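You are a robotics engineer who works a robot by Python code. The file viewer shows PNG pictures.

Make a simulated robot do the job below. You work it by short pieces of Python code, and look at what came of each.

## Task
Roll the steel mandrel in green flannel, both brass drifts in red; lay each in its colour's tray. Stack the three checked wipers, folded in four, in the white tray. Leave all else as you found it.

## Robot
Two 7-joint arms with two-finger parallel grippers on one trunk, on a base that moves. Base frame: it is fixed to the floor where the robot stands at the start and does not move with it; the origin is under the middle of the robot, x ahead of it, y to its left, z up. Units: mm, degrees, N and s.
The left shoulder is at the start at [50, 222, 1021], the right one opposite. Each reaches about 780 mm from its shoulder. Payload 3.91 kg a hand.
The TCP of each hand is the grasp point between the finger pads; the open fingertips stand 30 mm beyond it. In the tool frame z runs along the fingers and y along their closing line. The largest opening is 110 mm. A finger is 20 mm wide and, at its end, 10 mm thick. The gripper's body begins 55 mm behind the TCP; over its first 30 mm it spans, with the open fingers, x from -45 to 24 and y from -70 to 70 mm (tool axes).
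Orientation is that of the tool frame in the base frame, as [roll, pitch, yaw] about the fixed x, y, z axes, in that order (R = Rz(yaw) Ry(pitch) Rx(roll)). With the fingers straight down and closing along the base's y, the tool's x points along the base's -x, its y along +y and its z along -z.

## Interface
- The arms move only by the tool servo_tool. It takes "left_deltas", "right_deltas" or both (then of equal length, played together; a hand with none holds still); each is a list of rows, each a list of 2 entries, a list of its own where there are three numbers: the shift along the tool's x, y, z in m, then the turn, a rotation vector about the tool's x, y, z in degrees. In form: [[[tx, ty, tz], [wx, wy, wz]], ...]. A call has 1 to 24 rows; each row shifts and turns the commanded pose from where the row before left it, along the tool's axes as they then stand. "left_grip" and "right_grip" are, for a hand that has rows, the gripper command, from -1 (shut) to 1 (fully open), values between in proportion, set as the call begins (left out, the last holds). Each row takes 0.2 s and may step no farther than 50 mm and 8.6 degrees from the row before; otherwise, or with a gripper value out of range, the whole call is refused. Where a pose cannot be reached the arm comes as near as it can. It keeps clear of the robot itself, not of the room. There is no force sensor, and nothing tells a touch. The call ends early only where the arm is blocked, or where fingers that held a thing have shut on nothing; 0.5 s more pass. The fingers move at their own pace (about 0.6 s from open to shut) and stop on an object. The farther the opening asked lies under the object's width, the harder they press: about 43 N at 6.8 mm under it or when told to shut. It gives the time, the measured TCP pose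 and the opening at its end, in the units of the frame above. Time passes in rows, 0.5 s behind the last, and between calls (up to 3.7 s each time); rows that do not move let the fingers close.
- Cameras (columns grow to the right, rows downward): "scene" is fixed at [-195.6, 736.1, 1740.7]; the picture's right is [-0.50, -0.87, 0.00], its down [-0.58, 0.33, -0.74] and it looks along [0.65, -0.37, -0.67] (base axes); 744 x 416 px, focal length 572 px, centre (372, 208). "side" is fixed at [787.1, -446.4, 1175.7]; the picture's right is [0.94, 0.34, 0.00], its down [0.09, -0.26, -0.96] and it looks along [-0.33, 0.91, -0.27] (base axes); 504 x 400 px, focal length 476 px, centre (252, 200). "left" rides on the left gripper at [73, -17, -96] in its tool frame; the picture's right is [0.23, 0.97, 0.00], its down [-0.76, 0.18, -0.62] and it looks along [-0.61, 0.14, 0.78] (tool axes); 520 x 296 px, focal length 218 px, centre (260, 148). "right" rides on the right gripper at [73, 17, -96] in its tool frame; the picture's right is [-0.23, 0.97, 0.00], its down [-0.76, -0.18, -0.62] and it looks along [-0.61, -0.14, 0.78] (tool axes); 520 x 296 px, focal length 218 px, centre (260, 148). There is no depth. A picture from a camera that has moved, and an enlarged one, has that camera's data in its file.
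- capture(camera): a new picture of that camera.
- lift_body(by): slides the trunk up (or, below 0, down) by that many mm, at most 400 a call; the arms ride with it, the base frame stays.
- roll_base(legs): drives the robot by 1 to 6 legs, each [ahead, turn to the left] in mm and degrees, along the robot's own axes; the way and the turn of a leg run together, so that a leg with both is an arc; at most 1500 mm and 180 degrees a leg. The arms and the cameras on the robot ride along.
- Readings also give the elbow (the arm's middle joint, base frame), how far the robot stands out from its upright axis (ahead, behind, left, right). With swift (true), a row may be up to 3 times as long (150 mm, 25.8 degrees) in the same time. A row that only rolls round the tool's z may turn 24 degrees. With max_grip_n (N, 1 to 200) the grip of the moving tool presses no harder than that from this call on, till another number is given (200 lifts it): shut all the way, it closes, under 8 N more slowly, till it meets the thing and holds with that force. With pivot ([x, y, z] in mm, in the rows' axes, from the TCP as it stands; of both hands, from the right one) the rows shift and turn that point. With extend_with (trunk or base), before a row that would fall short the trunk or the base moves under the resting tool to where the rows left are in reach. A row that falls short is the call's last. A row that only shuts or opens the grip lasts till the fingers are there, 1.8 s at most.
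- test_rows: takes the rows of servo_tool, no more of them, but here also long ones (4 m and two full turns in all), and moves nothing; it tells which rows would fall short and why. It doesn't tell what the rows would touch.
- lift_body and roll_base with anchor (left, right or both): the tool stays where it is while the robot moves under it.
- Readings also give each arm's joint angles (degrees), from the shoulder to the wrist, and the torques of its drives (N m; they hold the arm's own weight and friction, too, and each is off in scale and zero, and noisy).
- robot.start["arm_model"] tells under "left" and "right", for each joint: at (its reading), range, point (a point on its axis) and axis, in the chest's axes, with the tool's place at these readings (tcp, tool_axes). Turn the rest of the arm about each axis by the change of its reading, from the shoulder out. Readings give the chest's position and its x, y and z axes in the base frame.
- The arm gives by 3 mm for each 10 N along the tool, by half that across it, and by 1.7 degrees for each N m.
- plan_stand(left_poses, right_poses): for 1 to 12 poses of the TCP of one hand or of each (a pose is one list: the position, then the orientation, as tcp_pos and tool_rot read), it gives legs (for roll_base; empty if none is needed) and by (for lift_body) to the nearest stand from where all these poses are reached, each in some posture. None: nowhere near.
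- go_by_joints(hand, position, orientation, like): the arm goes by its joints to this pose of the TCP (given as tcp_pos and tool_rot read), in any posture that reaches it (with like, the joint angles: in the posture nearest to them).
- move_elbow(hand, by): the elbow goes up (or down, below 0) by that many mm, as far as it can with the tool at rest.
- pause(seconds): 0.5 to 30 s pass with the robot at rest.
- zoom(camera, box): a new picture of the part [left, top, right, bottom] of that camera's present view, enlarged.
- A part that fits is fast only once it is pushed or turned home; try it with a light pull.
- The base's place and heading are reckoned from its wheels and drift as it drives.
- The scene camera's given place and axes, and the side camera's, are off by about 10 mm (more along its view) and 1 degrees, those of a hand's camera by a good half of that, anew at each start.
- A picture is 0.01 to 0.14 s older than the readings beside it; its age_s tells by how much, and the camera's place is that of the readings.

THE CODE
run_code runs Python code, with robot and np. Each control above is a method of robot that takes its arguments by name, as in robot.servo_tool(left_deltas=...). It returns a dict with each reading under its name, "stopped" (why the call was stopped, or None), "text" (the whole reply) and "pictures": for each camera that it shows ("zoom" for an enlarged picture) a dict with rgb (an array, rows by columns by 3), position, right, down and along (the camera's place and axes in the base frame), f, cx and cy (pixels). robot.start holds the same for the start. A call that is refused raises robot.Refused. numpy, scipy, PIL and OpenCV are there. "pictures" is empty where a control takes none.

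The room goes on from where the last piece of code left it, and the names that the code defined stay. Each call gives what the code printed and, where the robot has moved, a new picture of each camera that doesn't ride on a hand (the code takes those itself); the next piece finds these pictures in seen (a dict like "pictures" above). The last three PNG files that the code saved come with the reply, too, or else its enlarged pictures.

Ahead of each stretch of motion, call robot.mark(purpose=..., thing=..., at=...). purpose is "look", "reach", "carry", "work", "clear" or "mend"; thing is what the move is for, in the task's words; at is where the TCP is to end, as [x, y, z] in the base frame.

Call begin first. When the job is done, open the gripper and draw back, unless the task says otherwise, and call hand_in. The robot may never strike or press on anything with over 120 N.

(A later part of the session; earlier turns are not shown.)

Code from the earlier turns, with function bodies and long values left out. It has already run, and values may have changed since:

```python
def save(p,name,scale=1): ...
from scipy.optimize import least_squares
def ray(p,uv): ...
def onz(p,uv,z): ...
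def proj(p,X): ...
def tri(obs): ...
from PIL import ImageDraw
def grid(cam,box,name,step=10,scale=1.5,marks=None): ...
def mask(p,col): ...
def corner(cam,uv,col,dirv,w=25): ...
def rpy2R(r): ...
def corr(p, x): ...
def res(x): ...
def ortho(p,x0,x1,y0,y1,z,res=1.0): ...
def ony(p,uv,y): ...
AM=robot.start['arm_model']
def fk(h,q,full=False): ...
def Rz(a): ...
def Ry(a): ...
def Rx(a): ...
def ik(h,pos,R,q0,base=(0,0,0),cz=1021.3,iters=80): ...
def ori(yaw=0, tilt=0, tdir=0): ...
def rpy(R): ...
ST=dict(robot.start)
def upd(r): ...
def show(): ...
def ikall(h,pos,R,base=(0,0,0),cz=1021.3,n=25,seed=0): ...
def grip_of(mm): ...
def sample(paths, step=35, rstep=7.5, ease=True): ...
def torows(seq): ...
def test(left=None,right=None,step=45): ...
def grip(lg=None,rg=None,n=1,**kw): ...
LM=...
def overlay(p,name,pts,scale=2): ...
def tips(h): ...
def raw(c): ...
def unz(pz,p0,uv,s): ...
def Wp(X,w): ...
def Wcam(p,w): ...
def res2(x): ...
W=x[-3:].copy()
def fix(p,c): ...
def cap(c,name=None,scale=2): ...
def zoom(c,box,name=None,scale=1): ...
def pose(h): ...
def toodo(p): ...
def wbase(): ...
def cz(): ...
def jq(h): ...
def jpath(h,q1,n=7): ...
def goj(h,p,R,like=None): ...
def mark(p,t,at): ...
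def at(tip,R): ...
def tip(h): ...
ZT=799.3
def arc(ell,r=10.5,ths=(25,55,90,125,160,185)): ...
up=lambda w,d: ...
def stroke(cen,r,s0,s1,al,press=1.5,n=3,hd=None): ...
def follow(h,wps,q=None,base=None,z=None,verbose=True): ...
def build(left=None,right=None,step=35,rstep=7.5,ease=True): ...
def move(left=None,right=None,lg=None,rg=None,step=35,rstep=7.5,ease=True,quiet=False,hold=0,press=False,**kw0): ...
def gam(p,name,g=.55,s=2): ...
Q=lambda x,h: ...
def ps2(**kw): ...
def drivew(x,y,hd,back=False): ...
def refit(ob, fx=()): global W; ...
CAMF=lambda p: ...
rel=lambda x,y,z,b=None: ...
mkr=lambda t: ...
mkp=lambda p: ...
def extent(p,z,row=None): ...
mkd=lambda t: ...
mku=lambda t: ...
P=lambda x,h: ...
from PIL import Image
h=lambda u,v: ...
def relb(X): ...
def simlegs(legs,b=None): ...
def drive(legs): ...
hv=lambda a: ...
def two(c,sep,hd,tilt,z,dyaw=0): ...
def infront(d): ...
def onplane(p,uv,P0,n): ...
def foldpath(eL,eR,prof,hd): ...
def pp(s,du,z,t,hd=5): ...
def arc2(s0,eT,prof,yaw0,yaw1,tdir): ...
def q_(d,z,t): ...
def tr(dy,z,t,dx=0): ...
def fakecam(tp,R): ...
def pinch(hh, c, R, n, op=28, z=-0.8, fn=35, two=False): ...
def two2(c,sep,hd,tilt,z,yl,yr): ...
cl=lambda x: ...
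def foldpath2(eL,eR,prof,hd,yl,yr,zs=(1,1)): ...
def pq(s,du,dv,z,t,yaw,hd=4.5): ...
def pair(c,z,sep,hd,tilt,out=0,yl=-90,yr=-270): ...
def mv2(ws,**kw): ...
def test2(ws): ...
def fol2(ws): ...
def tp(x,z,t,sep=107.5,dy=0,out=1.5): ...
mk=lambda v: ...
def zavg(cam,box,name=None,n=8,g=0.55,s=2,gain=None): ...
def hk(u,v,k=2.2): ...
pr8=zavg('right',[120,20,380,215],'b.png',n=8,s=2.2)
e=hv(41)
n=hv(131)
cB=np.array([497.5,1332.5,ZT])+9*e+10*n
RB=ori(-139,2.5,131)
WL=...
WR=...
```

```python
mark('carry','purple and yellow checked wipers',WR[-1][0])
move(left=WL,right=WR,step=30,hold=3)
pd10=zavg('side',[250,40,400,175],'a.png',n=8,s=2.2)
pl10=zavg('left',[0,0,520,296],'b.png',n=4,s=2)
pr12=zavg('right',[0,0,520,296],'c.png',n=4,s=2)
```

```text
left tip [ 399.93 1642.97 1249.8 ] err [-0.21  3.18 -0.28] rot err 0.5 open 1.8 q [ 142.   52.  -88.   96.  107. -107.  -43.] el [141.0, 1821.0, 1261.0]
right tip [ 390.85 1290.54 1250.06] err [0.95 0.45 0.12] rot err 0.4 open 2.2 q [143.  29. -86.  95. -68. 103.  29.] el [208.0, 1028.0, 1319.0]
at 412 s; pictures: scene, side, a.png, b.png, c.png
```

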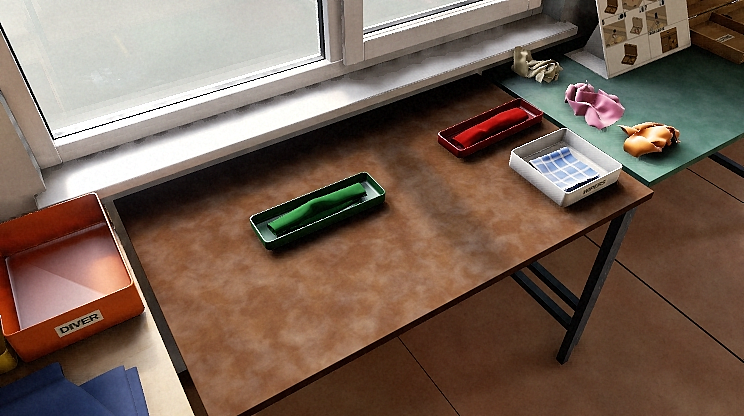

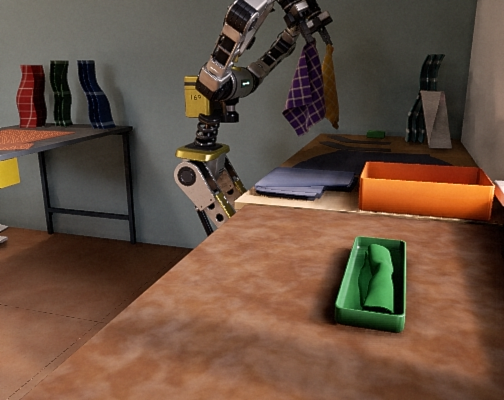

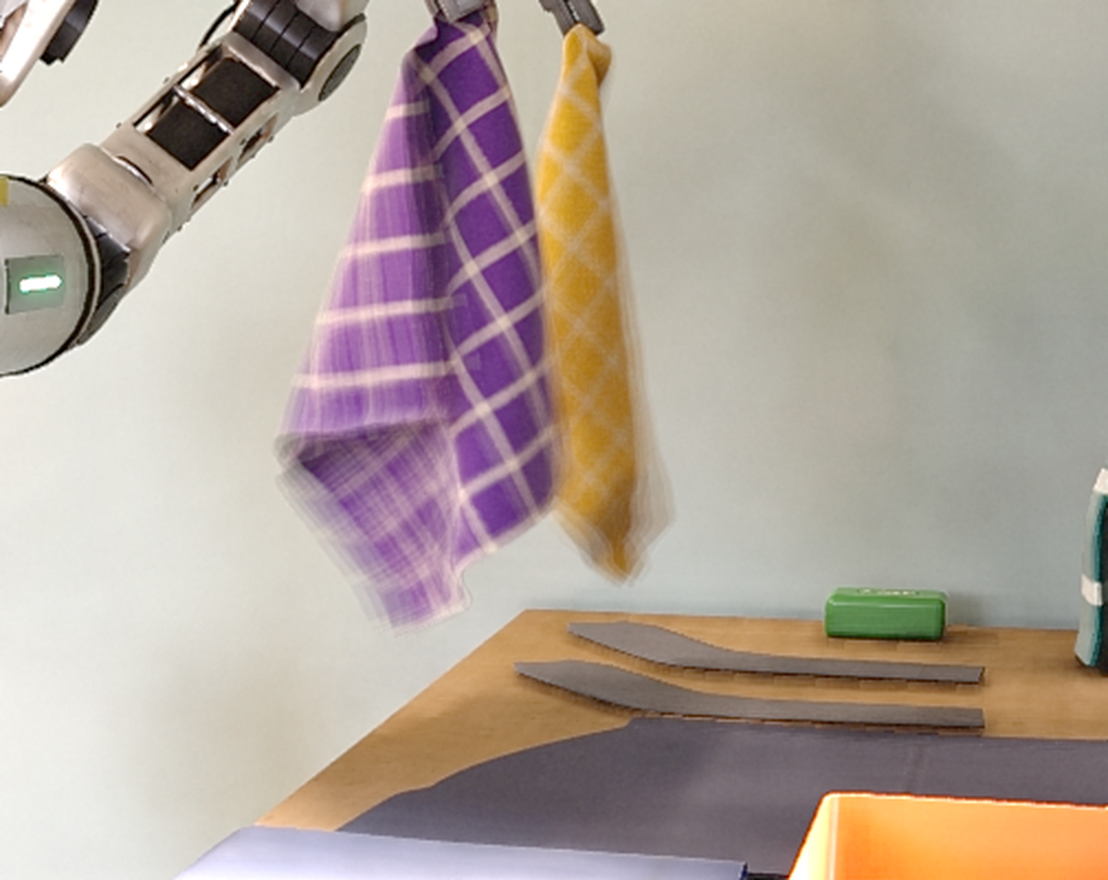

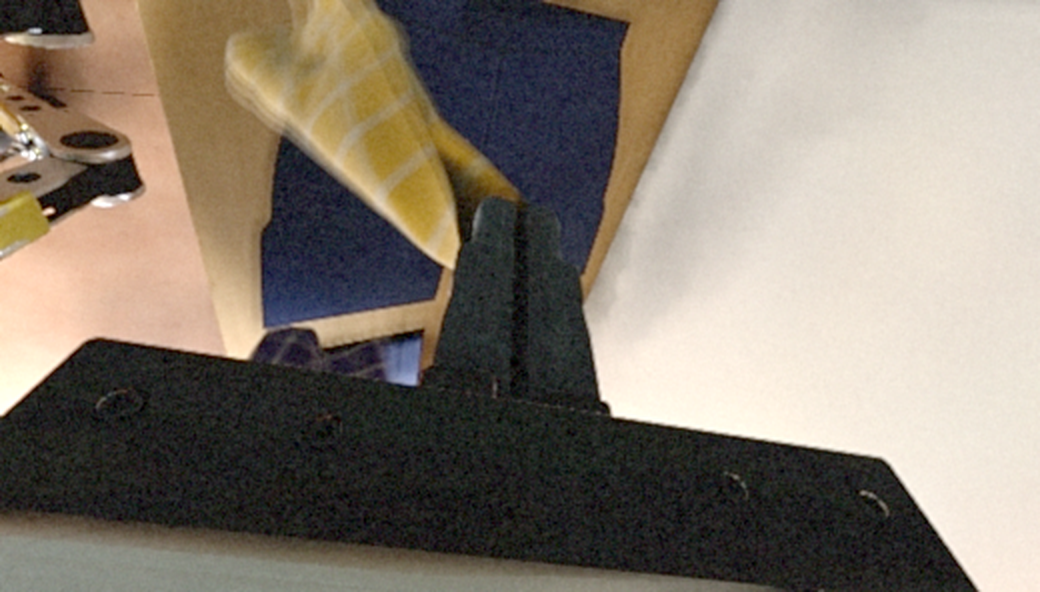

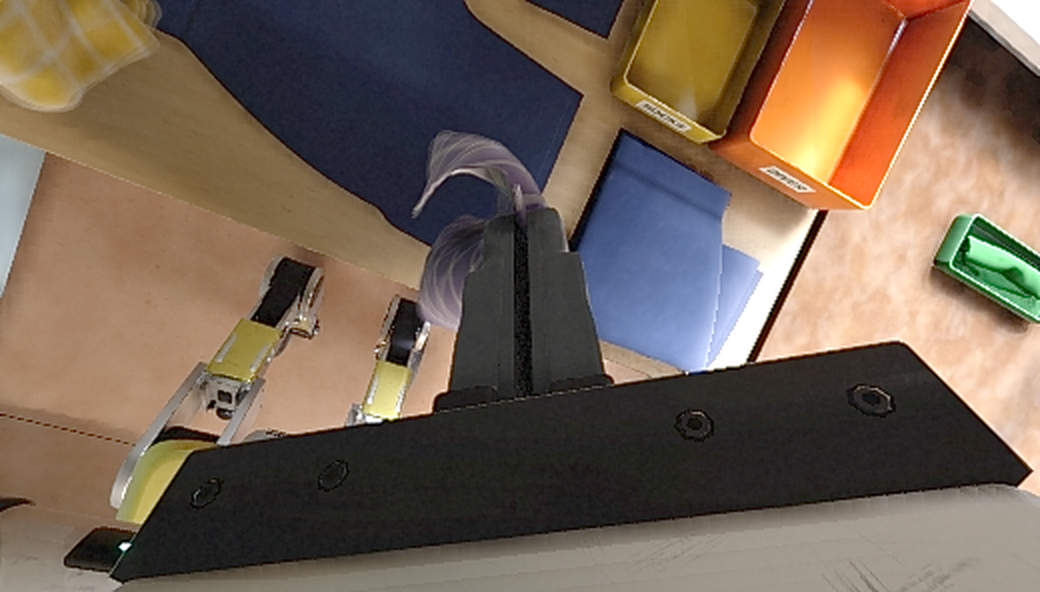

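```python
pdq=zoom('side',[270,0,360,70],'a.png',2)
print(proj(pdq,np.array([tip('left'),tip('right')]))*2)
print(ST.get('stands_out'),[k for k in ST.keys()])
b0=(-9,1403,2.1)
legs=[[-110,-30],[0,-58],[1497,0],[0,88],[128,0]]
print(simlegs(legs,b0))
```

```text
[[699.9  508.18]
 [465.41 468.19]]
None ['stopped', 'text', 'time_s', 'left_tcp_pos', 'left_tool_rot', 'left_opening', 'left_joint angles', 'left_joint torques', 'left_elbow', 'right_tcp_pos', 'right_tool_rot', 'right_opening', 'right_joint angles', 'right_joint torques', 'right_elbow', 'trunk travel left (down, up)', 'robot x, y, heading', 'stands out', 'chest position', 'chest axes', 'pictures', 'arm_model', 'stopped in leg 2', "left joints allow a turn about the tool's z of", "right joints allow a turn about the tool's z of", 'stopped in leg 3', 'stopped (left hand)', 'stopped in leg 1']
[[-115.   1427.28  -27.9 ]
 [-115.   1427.28  -85.9 ]
 [  -7.97  -65.89  -85.9 ]
 [  -7.97  -65.89    2.1 ]
 [ 119.94  -61.2     2.1 ]]
at 416 s; pictures: a.png
```

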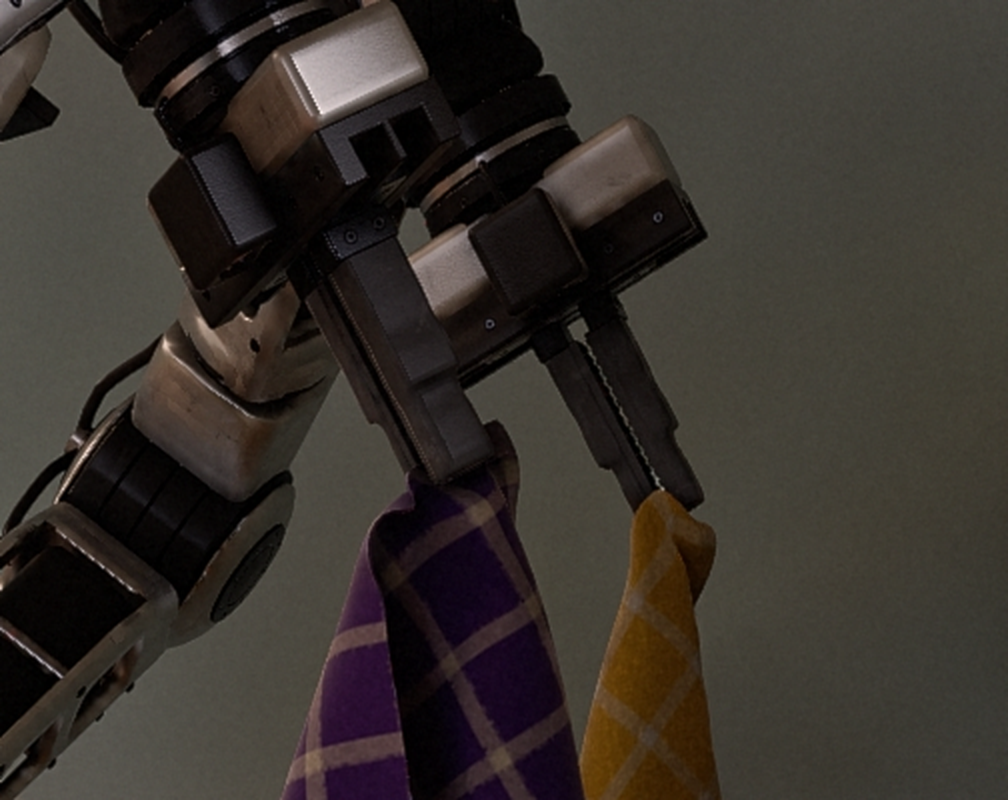

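```python
print(ST['stands out'],ST['trunk travel left (down, up)'])
legs=[[-105,-30],[0,-58.6],[1495,0],[0,88],[70,0]]
print(simlegs(legs,(-5,1403,2.8)))
mark('carry','purple and yellow checked wipers',[460,-140,1270])
r=drive(legs);print(r['text'][:400])
```

```text
[420.0, 290.0, 510.0, 410.0] [-345.0, 138.0]
[[-106.46 1424.94  -27.2 ]
 [-106.46 1424.94  -85.8 ]
 [   3.03  -66.05  -85.8 ]
 [   3.03  -66.05    2.2 ]
 [  72.98  -63.36    2.2 ]]
None [  62.45 -100.32    2.78]
time_s: 432.3
left_tcp_pos: [424.7, 169.2, 1275.9]
left_tool_rot: [150.1, 0.2, 92.4]
left_opening: 1.8
left_joint angles: [142.3, 51.6, -88.2, 96.1, 106.7, -107.3, -42.7]
left_joint torques: [7.47, -4.11, 3.45, -3.23, -0.38, 0.23, -0.05]
left_elbow: [194.0, 348.0, 1262.0]
right_tcp_pos: [419.3, -183.5, 1275.7]
right_tool_rot: [160.2, -22.6, 45.8]
right_opening: 2.2
right_joint angles: [143.0, 29.3
at 432 s; pictures: scene, side
```

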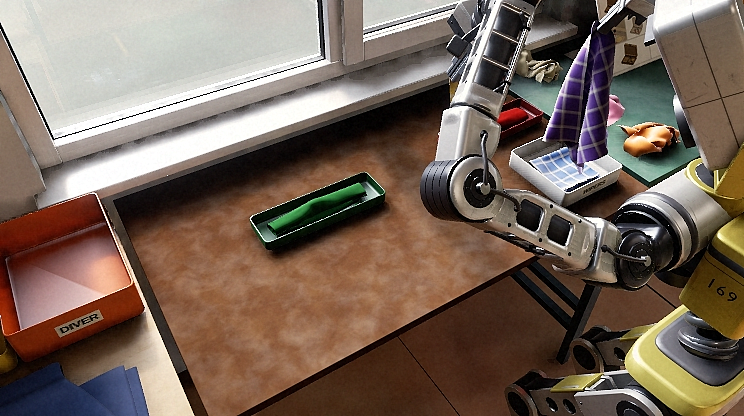

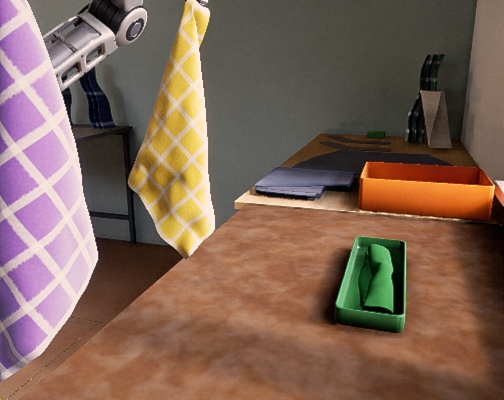

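```python
print(LM)
pl=cap('left','a.png');pr=cap('right','b.png');ps=cap('scene','c.png')
for k_,v in LM.items(): print(k_,proj(pl,np.array([v]))*2,proj(pr,np.array([v]))*2)
```

```text
{'gNL': array([393.16, 465.48, 799.87]), 'gFL': array([644.32, 472.12, 799.98]), 'gNR': array([401.5 , 206.63, 799.88]), 'gFR': array([652.89, 213.45, 800.11]), 'rNL': array([406.21, 126.62, 799.93]), 'rNR': array([ 415.67, -131.75,  799.86]), 'rFL': array([657.47, 133.37, 800.05]), 'rFR': array([ 667.04, -125.74,  800.  ]), 'tNR': array([ 390.44, -413.14,  798.42]), 'bluec': array([655.01, 522.47, 800.79]), 'dtip': array([413.41, 516.46, 805.82]), 'gtab': array([ 422.11, -433.52,  797.65])}
gNL [[ 104.63 -828.32]] [[-234.57  -29.02]]
gFL [[ 545.47 -435.02]] [[-163.13 -313.16]]
gNR [[211.68 -98.59]] [[ 94.7  106.03]]
gFR [[482.15 -25.54]] [[ 170.63 -126.14]]
rNL [[230.74  13.35]] [[177.6 138. ]]
rNR [[264.45 241.29]] [[399.18 228.19]]
rFL [[471.44  52.76]] [[253.93 -81.53]]
rFR [[444.27 229.83]] [[474.97  41.72]]
tNR [[260.57 382.78]] [[573.35 324.78]]
bluec [[ 579.85 -549.04]] [[-240.79 -374.71]]
dtip [[  132.39 -1064.08]] [[-318.29  -90.2 ]]
gtab [[282.7  385.84]] [[593.78 310.64]]
at 437 s; pictures: a.png, b.png, c.png
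```

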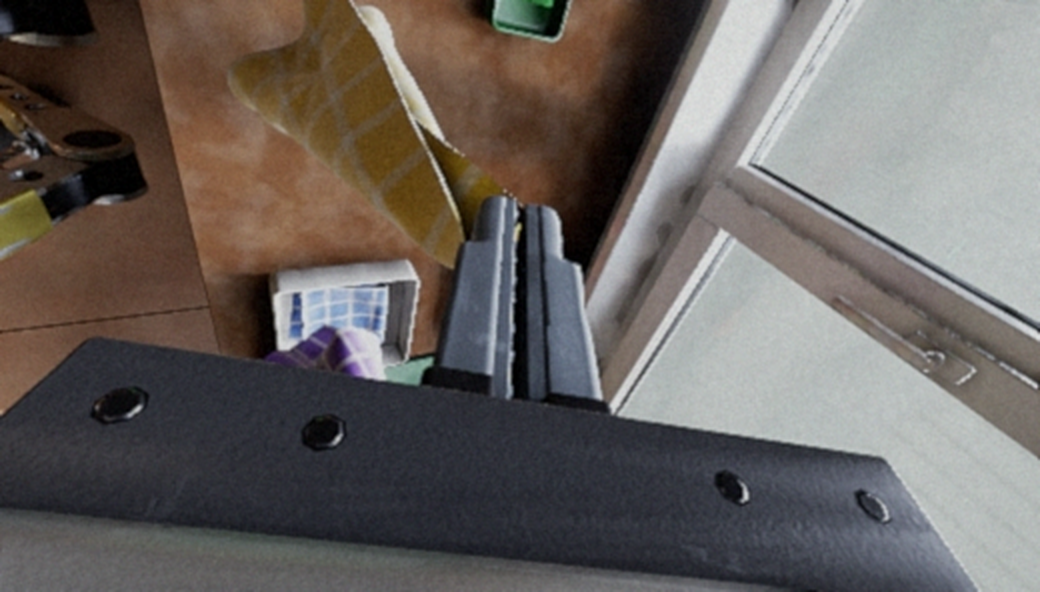

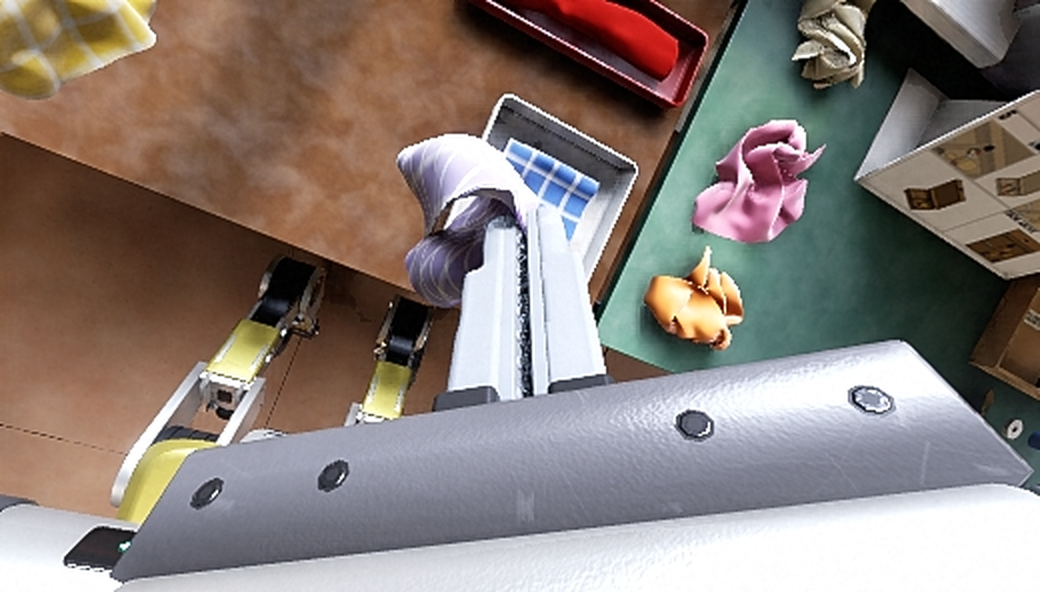

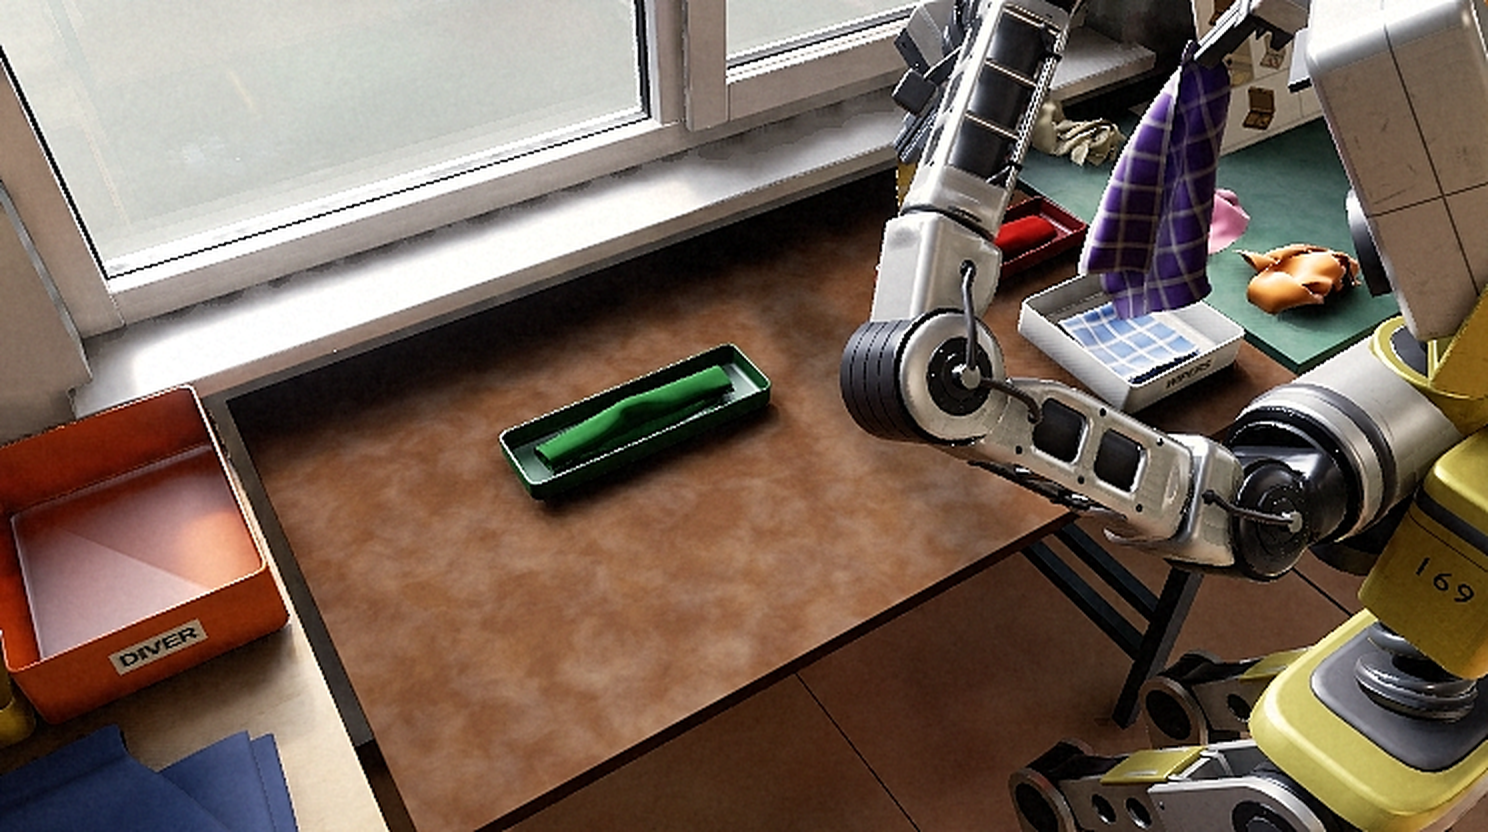

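```python
TC=np.array([559.3,-265.5,847]);tcor=lambda a,b: TC+96.5*(a*hv(2)+b*hv(92))
ob=[(pr,h(508,95),tcor(1,1)),(pr,h(637,167),tcor(1,-1)),(pl,h(270,273),tcor(-1,1)),(pl,h(411,261),tcor(1,1)),(pr,h(602,343),LM['gtab'])]
refit(ob);print(wbase())
pl=cap('left');pr=cap('right')
def overlay(p,pts,name,s=2):
    im=Image.fromarray(p['rgb']).resize((p['rgb'].shape[1]*s,p['rgb'].shape[0]*s),Image.LANCZOS);d=ImageDraw.Draw(im)
    for u,v in proj(p,np.array(pts))*s: d.ellipse([u-2,v-2,u+2,v+2],outline=(255,255,0))
    im.save(name)
pts=[TC+100*(a*hv(2)+b*hv(92)) for a,b in [(t,s_) for t in np.linspace(-.8,.8,5) for s_ in(-1,1)]+[(s_,t) for t in np.linspace(-.8,.8,5) for s_ in(-1,1)]]+[np.array([390.4-45.4*t,-413.1+1113*t,799]) for t in np.linspace(0,1,15)]+[LM['gtab']]
overlay(pl,pts,'a.png');overlay(pr,pts,'b.png')
pd=cap('side');overlay(pd,pts+[tip('left')],'c.png')
```

```text
shift [44.5, 25.02, -0.84] res [-2.41  2.25 -0.21  0.37  1.53 13.2   1.82  9.1  -4.17 -2.02 -0.56]
(np.float64(106.94674296016646), np.float64(-75.29380462590049), np.float64(1.936064700610057))
at 442 s; pictures: a.png, b.png, c.png
```

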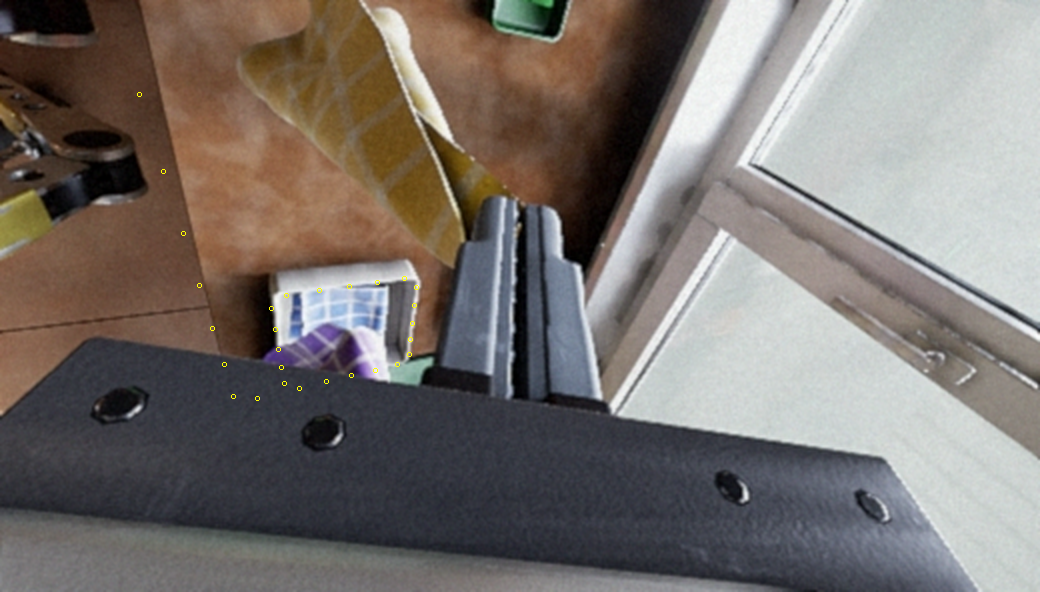

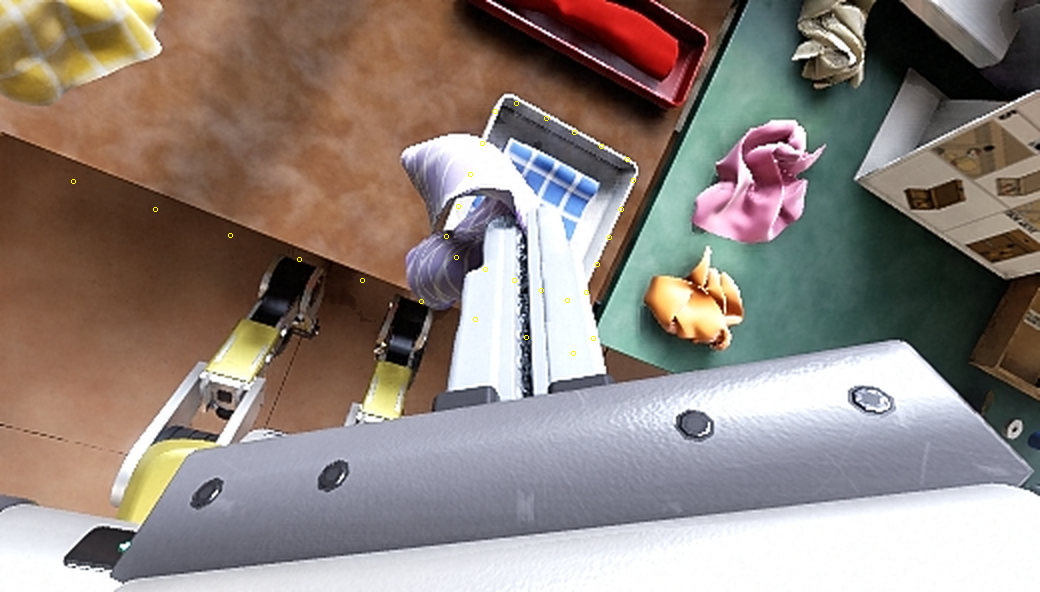

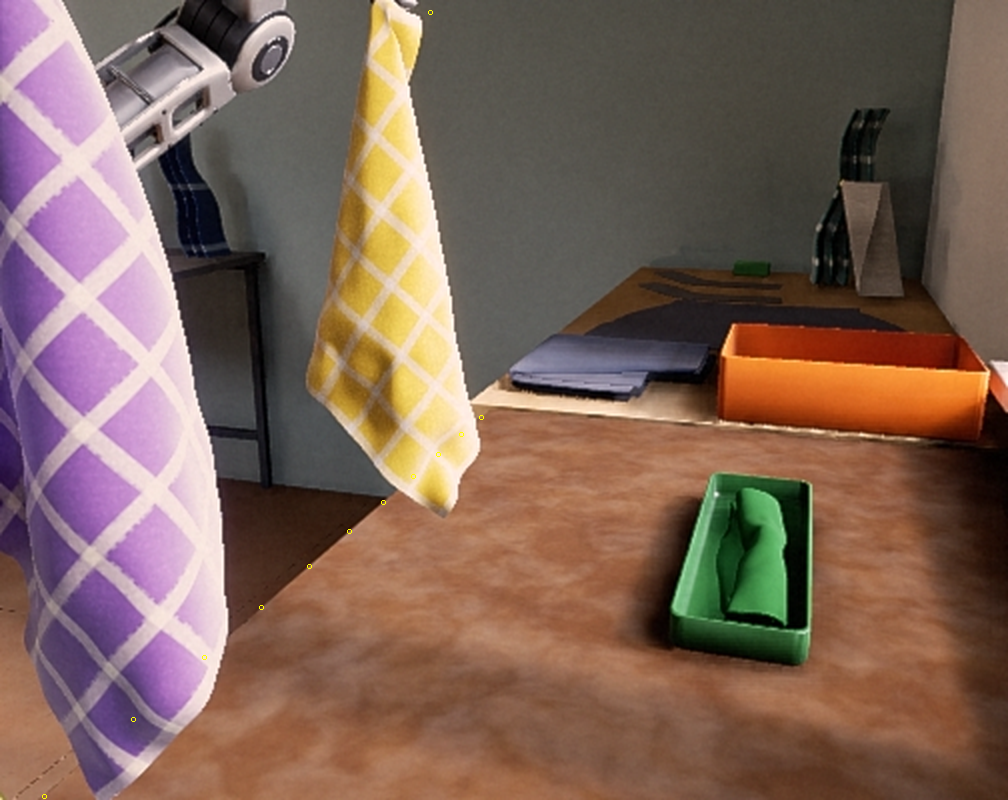

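```python
def refit2(ob,ln=(),fx=()):
    global W
    c0=np.array([*wbase()[:2],0])
    def tow(v):
        t=c0-Rz(v[2])@c0;return np.array([t[0]+v[0],t[1]+v[1],v[2]])
    def lres(p,uv,A,B_):
        a,b=proj(p,np.array([A,B_]));d=(b-a)/np.linalg.norm(b-a);return [d[0]*(uv[1]-a[1])-d[1]*(uv[0]-a[0])]
    f=lambda v: np.concatenate([proj(Wcam(p,tow(v)),X)-uv for p,uv,X in ob]+[lres(Wcam(p,tow(v)),uv,A,B_) for p,uv,A,B_ in ln]+[(proj(p,Wp(X,tow(v)))-uv)*CAMF(p) for p,uv,X in fx])
    s=least_squares(f,np.zeros(3),loss='soft_l1');w=tow(s.x)
    t=Wp([W[0],W[1],0],w);W=np.array([t[0],t[1],W[2]+w[2]]);print('shift',s.x.round(2).tolist(),'res',f(s.x))
E0=np.array([390.4,-413.1,799]);E1=np.array([390.4-45.4*.55,-413.1+1113*.55,799])
ps=cap('scene')
ob=[(pr,h(508,96),tcor(1,1)),(pr,h(636,167),tcor(1,-1)),(pl,h(273,288),tcor(-1,1)),(pl,h(417,279),tcor(1,1))]
ln=[(pl,h(140,0),E0,E1),(pl,h(205,295),E0,E1),(pr,h(0,131),E0,E1),(pr,h(400,287),E0,E1)]
refit2(ob,ln);print(wbase())
pl=cap('left');pr=cap('right')
overlay(pl,pts,'a.png');overlay(pr,pts,'b.png')
print(proj(pd,tip('left'))*2,proj(ps,tip('right'))*2)
```

```text
shift [-8.7, -24.97, 2.61] res [-1.46 -0.25 -0.22  1.72  1.93  2.99  0.42 -0.04  0.37 -0.61 -0.39  0.82]
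(np.float64(98.251370774713), np.float64(-100.26088150748434), np.float64(4.546415366893486))
[397.41  13.13] [1202.42   53.7 ]
at 445 s; pictures: a.png, b.png
```

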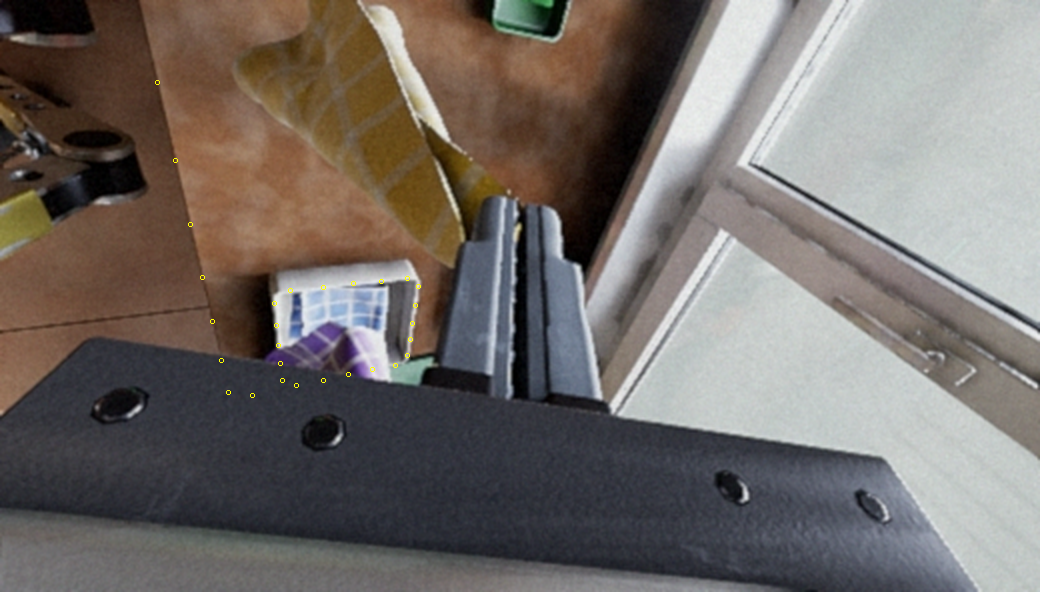

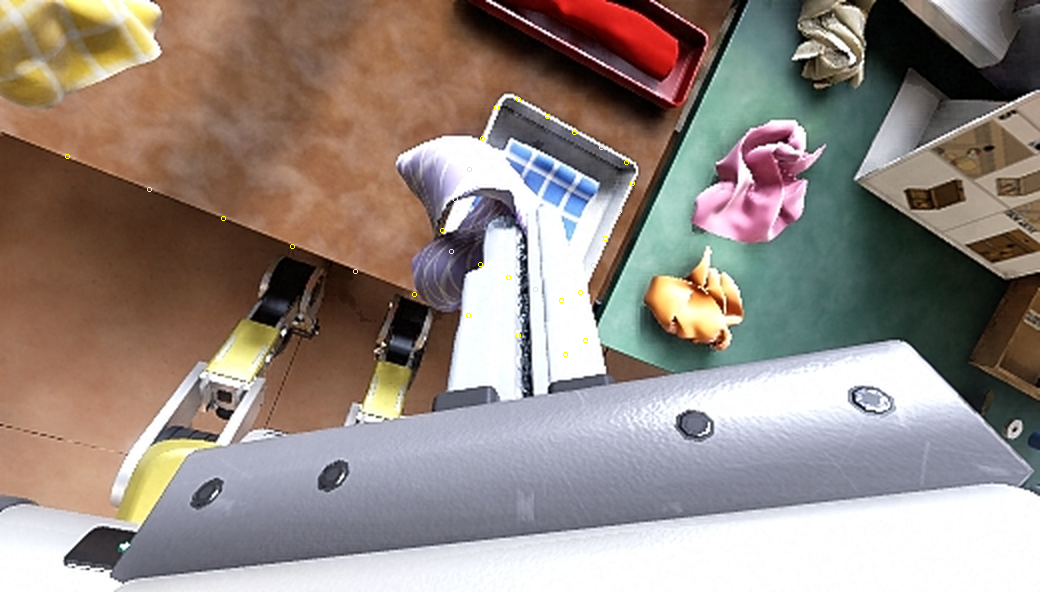

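```python
print(onz(ps,h(1150,722),70),onz(ps,h(1125,725),0))
YW=[((560,370,1245),-62,38,25),((630,485,1200),-42,42,40),((622,476,1155),-40,40,42),((575,422,1095),-36,34,45),((520,360,1010),-30,28,50),((472,306,915),-22,23,58),((440,270,840),-15,20,68),((428,256,811),-12,20,75)]
WL=[at(p,ori(y,t,d)) for p,y,t,d in YW]
follow('left',WL);test(left=WL)
```

```text
[ 383.61 -374.89   70.  ] [ 425.02 -379.48    0.  ]
   [ 543.  362. 1269.] [ 137.   58.  -94.   79.   83. -101.  -52.] 0.0 [ 229.  377. 1229.]
   [ 615.  472. 1222.] [126.  53. -97.  56.  71. -85. -50.] 0.0 [ 270.  363. 1216.]
   [ 608.  463. 1178.] [124.  58. -99.  66.  71. -86. -42.] 0.1 [ 257.  378. 1197.]
   [ 563.  410. 1120.] [ 123.   67. -100.   88.   73.  -93.  -24.] 0.3 [ 226.  399. 1174.]
   [ 511.  349. 1036.] [ 118.   73. -103.  109.   74.  -95.   -3.] 0.0 [ 202.  411. 1148.]
   [466. 296. 943.] [ 109.   75. -108.  123.   72.  -92.   21.] 0.0 [ 202.  414. 1128.]
   [436. 260. 868.] [  98.   71. -112.  127.   66.  -88.   39.] 0.0 [ 223.  409. 1112.]
   [425. 246. 839.] [  94.   67. -114.  127.   64.  -87.   47.] 0.1 [ 241.  402. 1104.]
every row is in reach
at 445 s; pictures: scene, side
```

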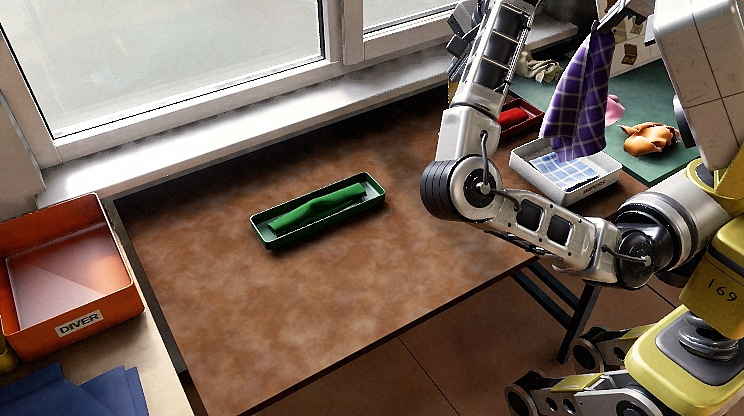

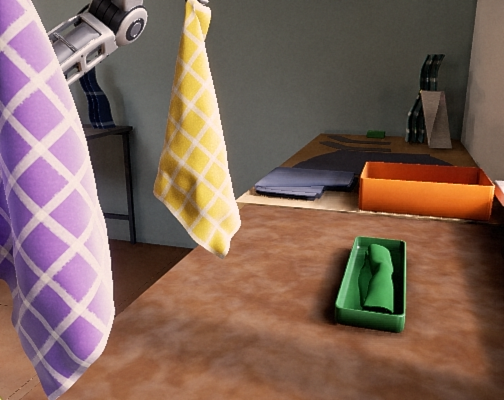

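```python
t0=tip('right');t1=np.array([505,-70,1240.])
WR=[at(t0+(t1-t0)*f,ori(-137,30,4)) for f in (.35,.7,.8,.9,.96,1,1,1)]
mark('carry','yellow checked wiper',WL[-1][0])
move(left=WL,right=WR,step=28)
ps=cap('scene','a.png');pl=cap('left','b.png')
```

```text
left tip [428.71 255.52 811.12] err [ 0.59 -0.46  0.11] rot err 0.2 open 1.8 q [  98.   66. -118.  127.   65.  -85.   48.] el [206.0, 393.0, 1113.0]
right tip [ 504.72  -70.41 1239.94] err [-0.14 -0.43  0.02] rot err 0.4 open 2.2 q [141.  12. -88.  82. -70.  99.  34.] el [288.0, -358.0, 1334.0]
at 453 s; pictures: scene, side, a.png, b.png
```

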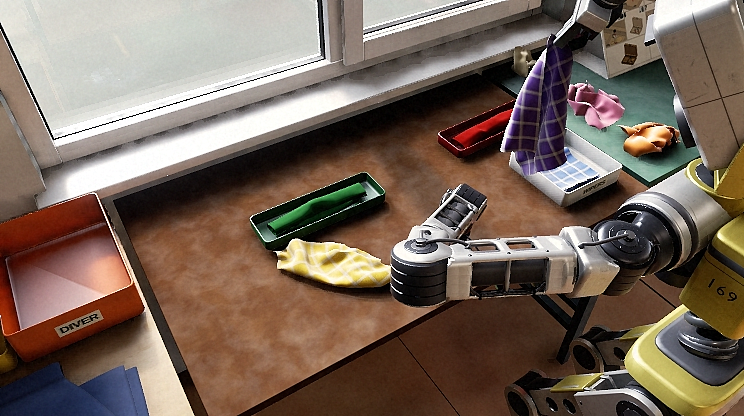

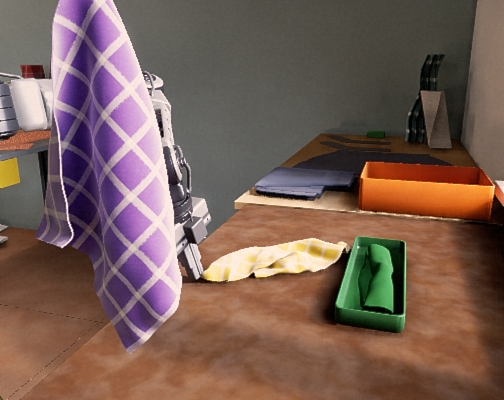

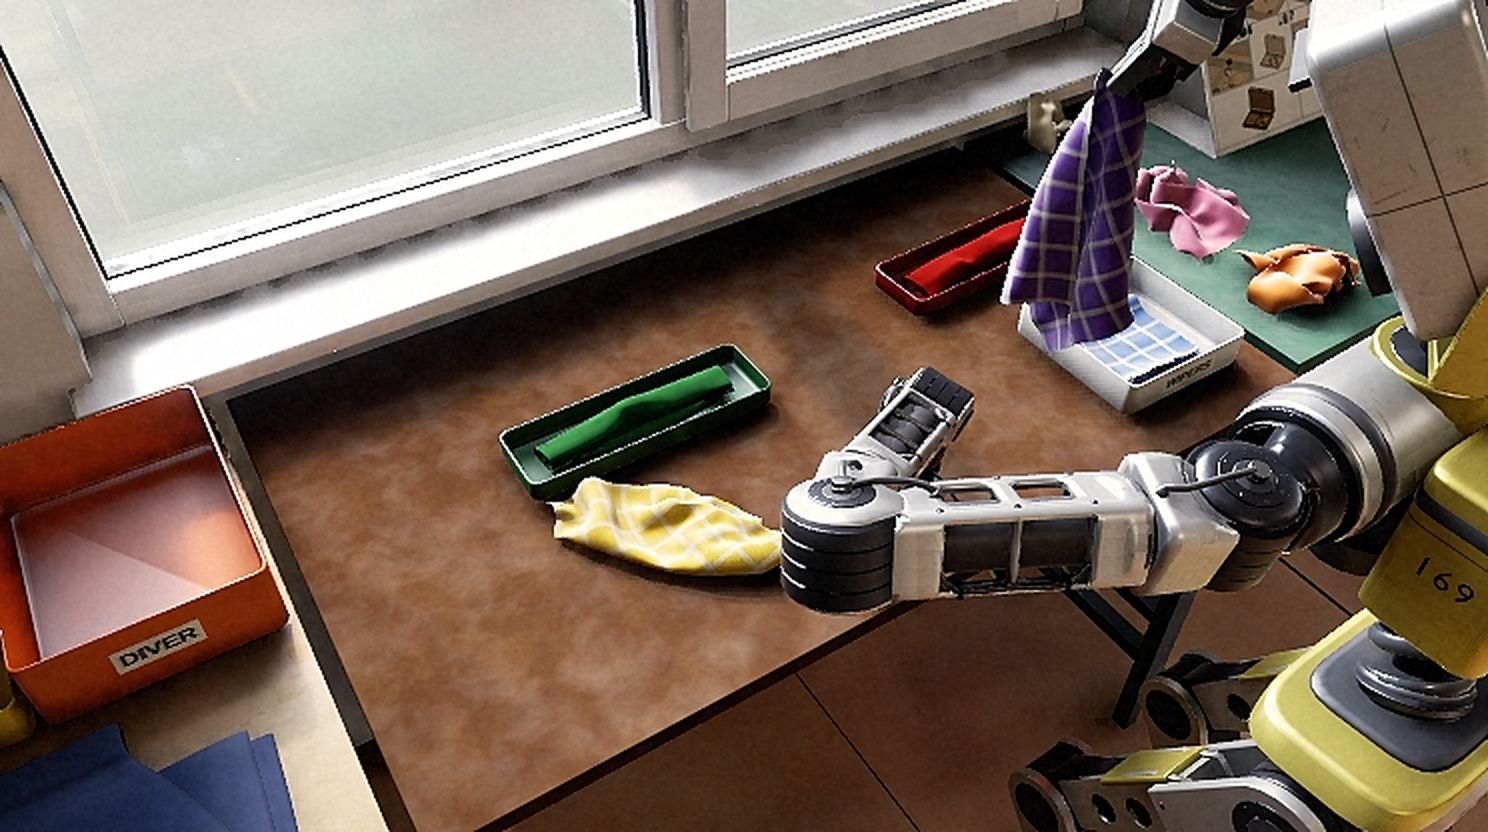

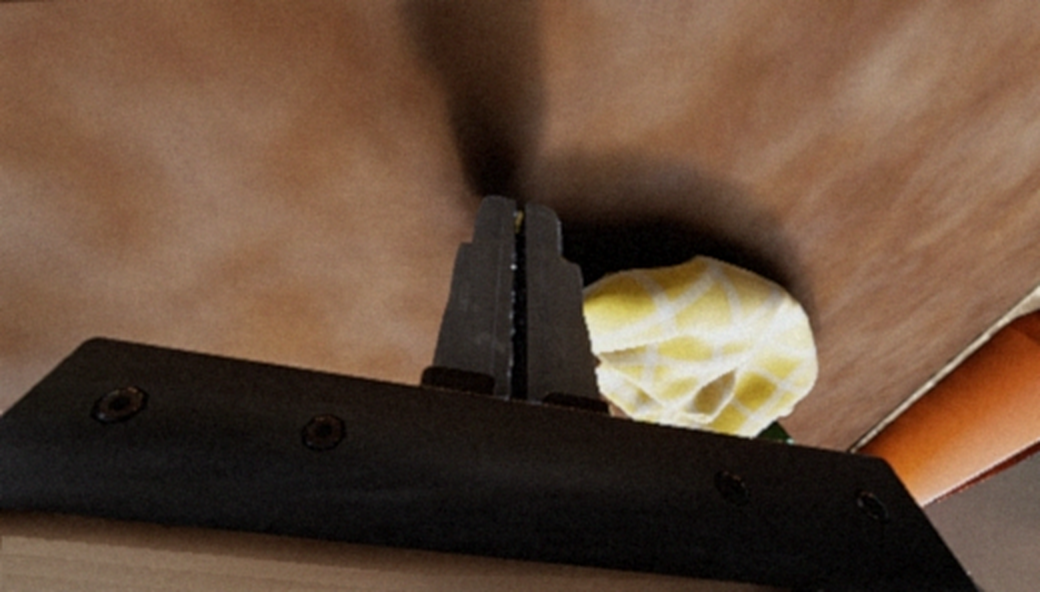

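```python
robot.pause(seconds=4)
psz=zoom('scene',[480,25,620,190],'a.png',2)
pdz=zoom('side',[0,60,200,370],'b.png',2)
prz=zoom('right',[170,40,330,190],'c.png',2)
```

```text
at 457 s; pictures: scene, side, a.png, b.png, c.png
```

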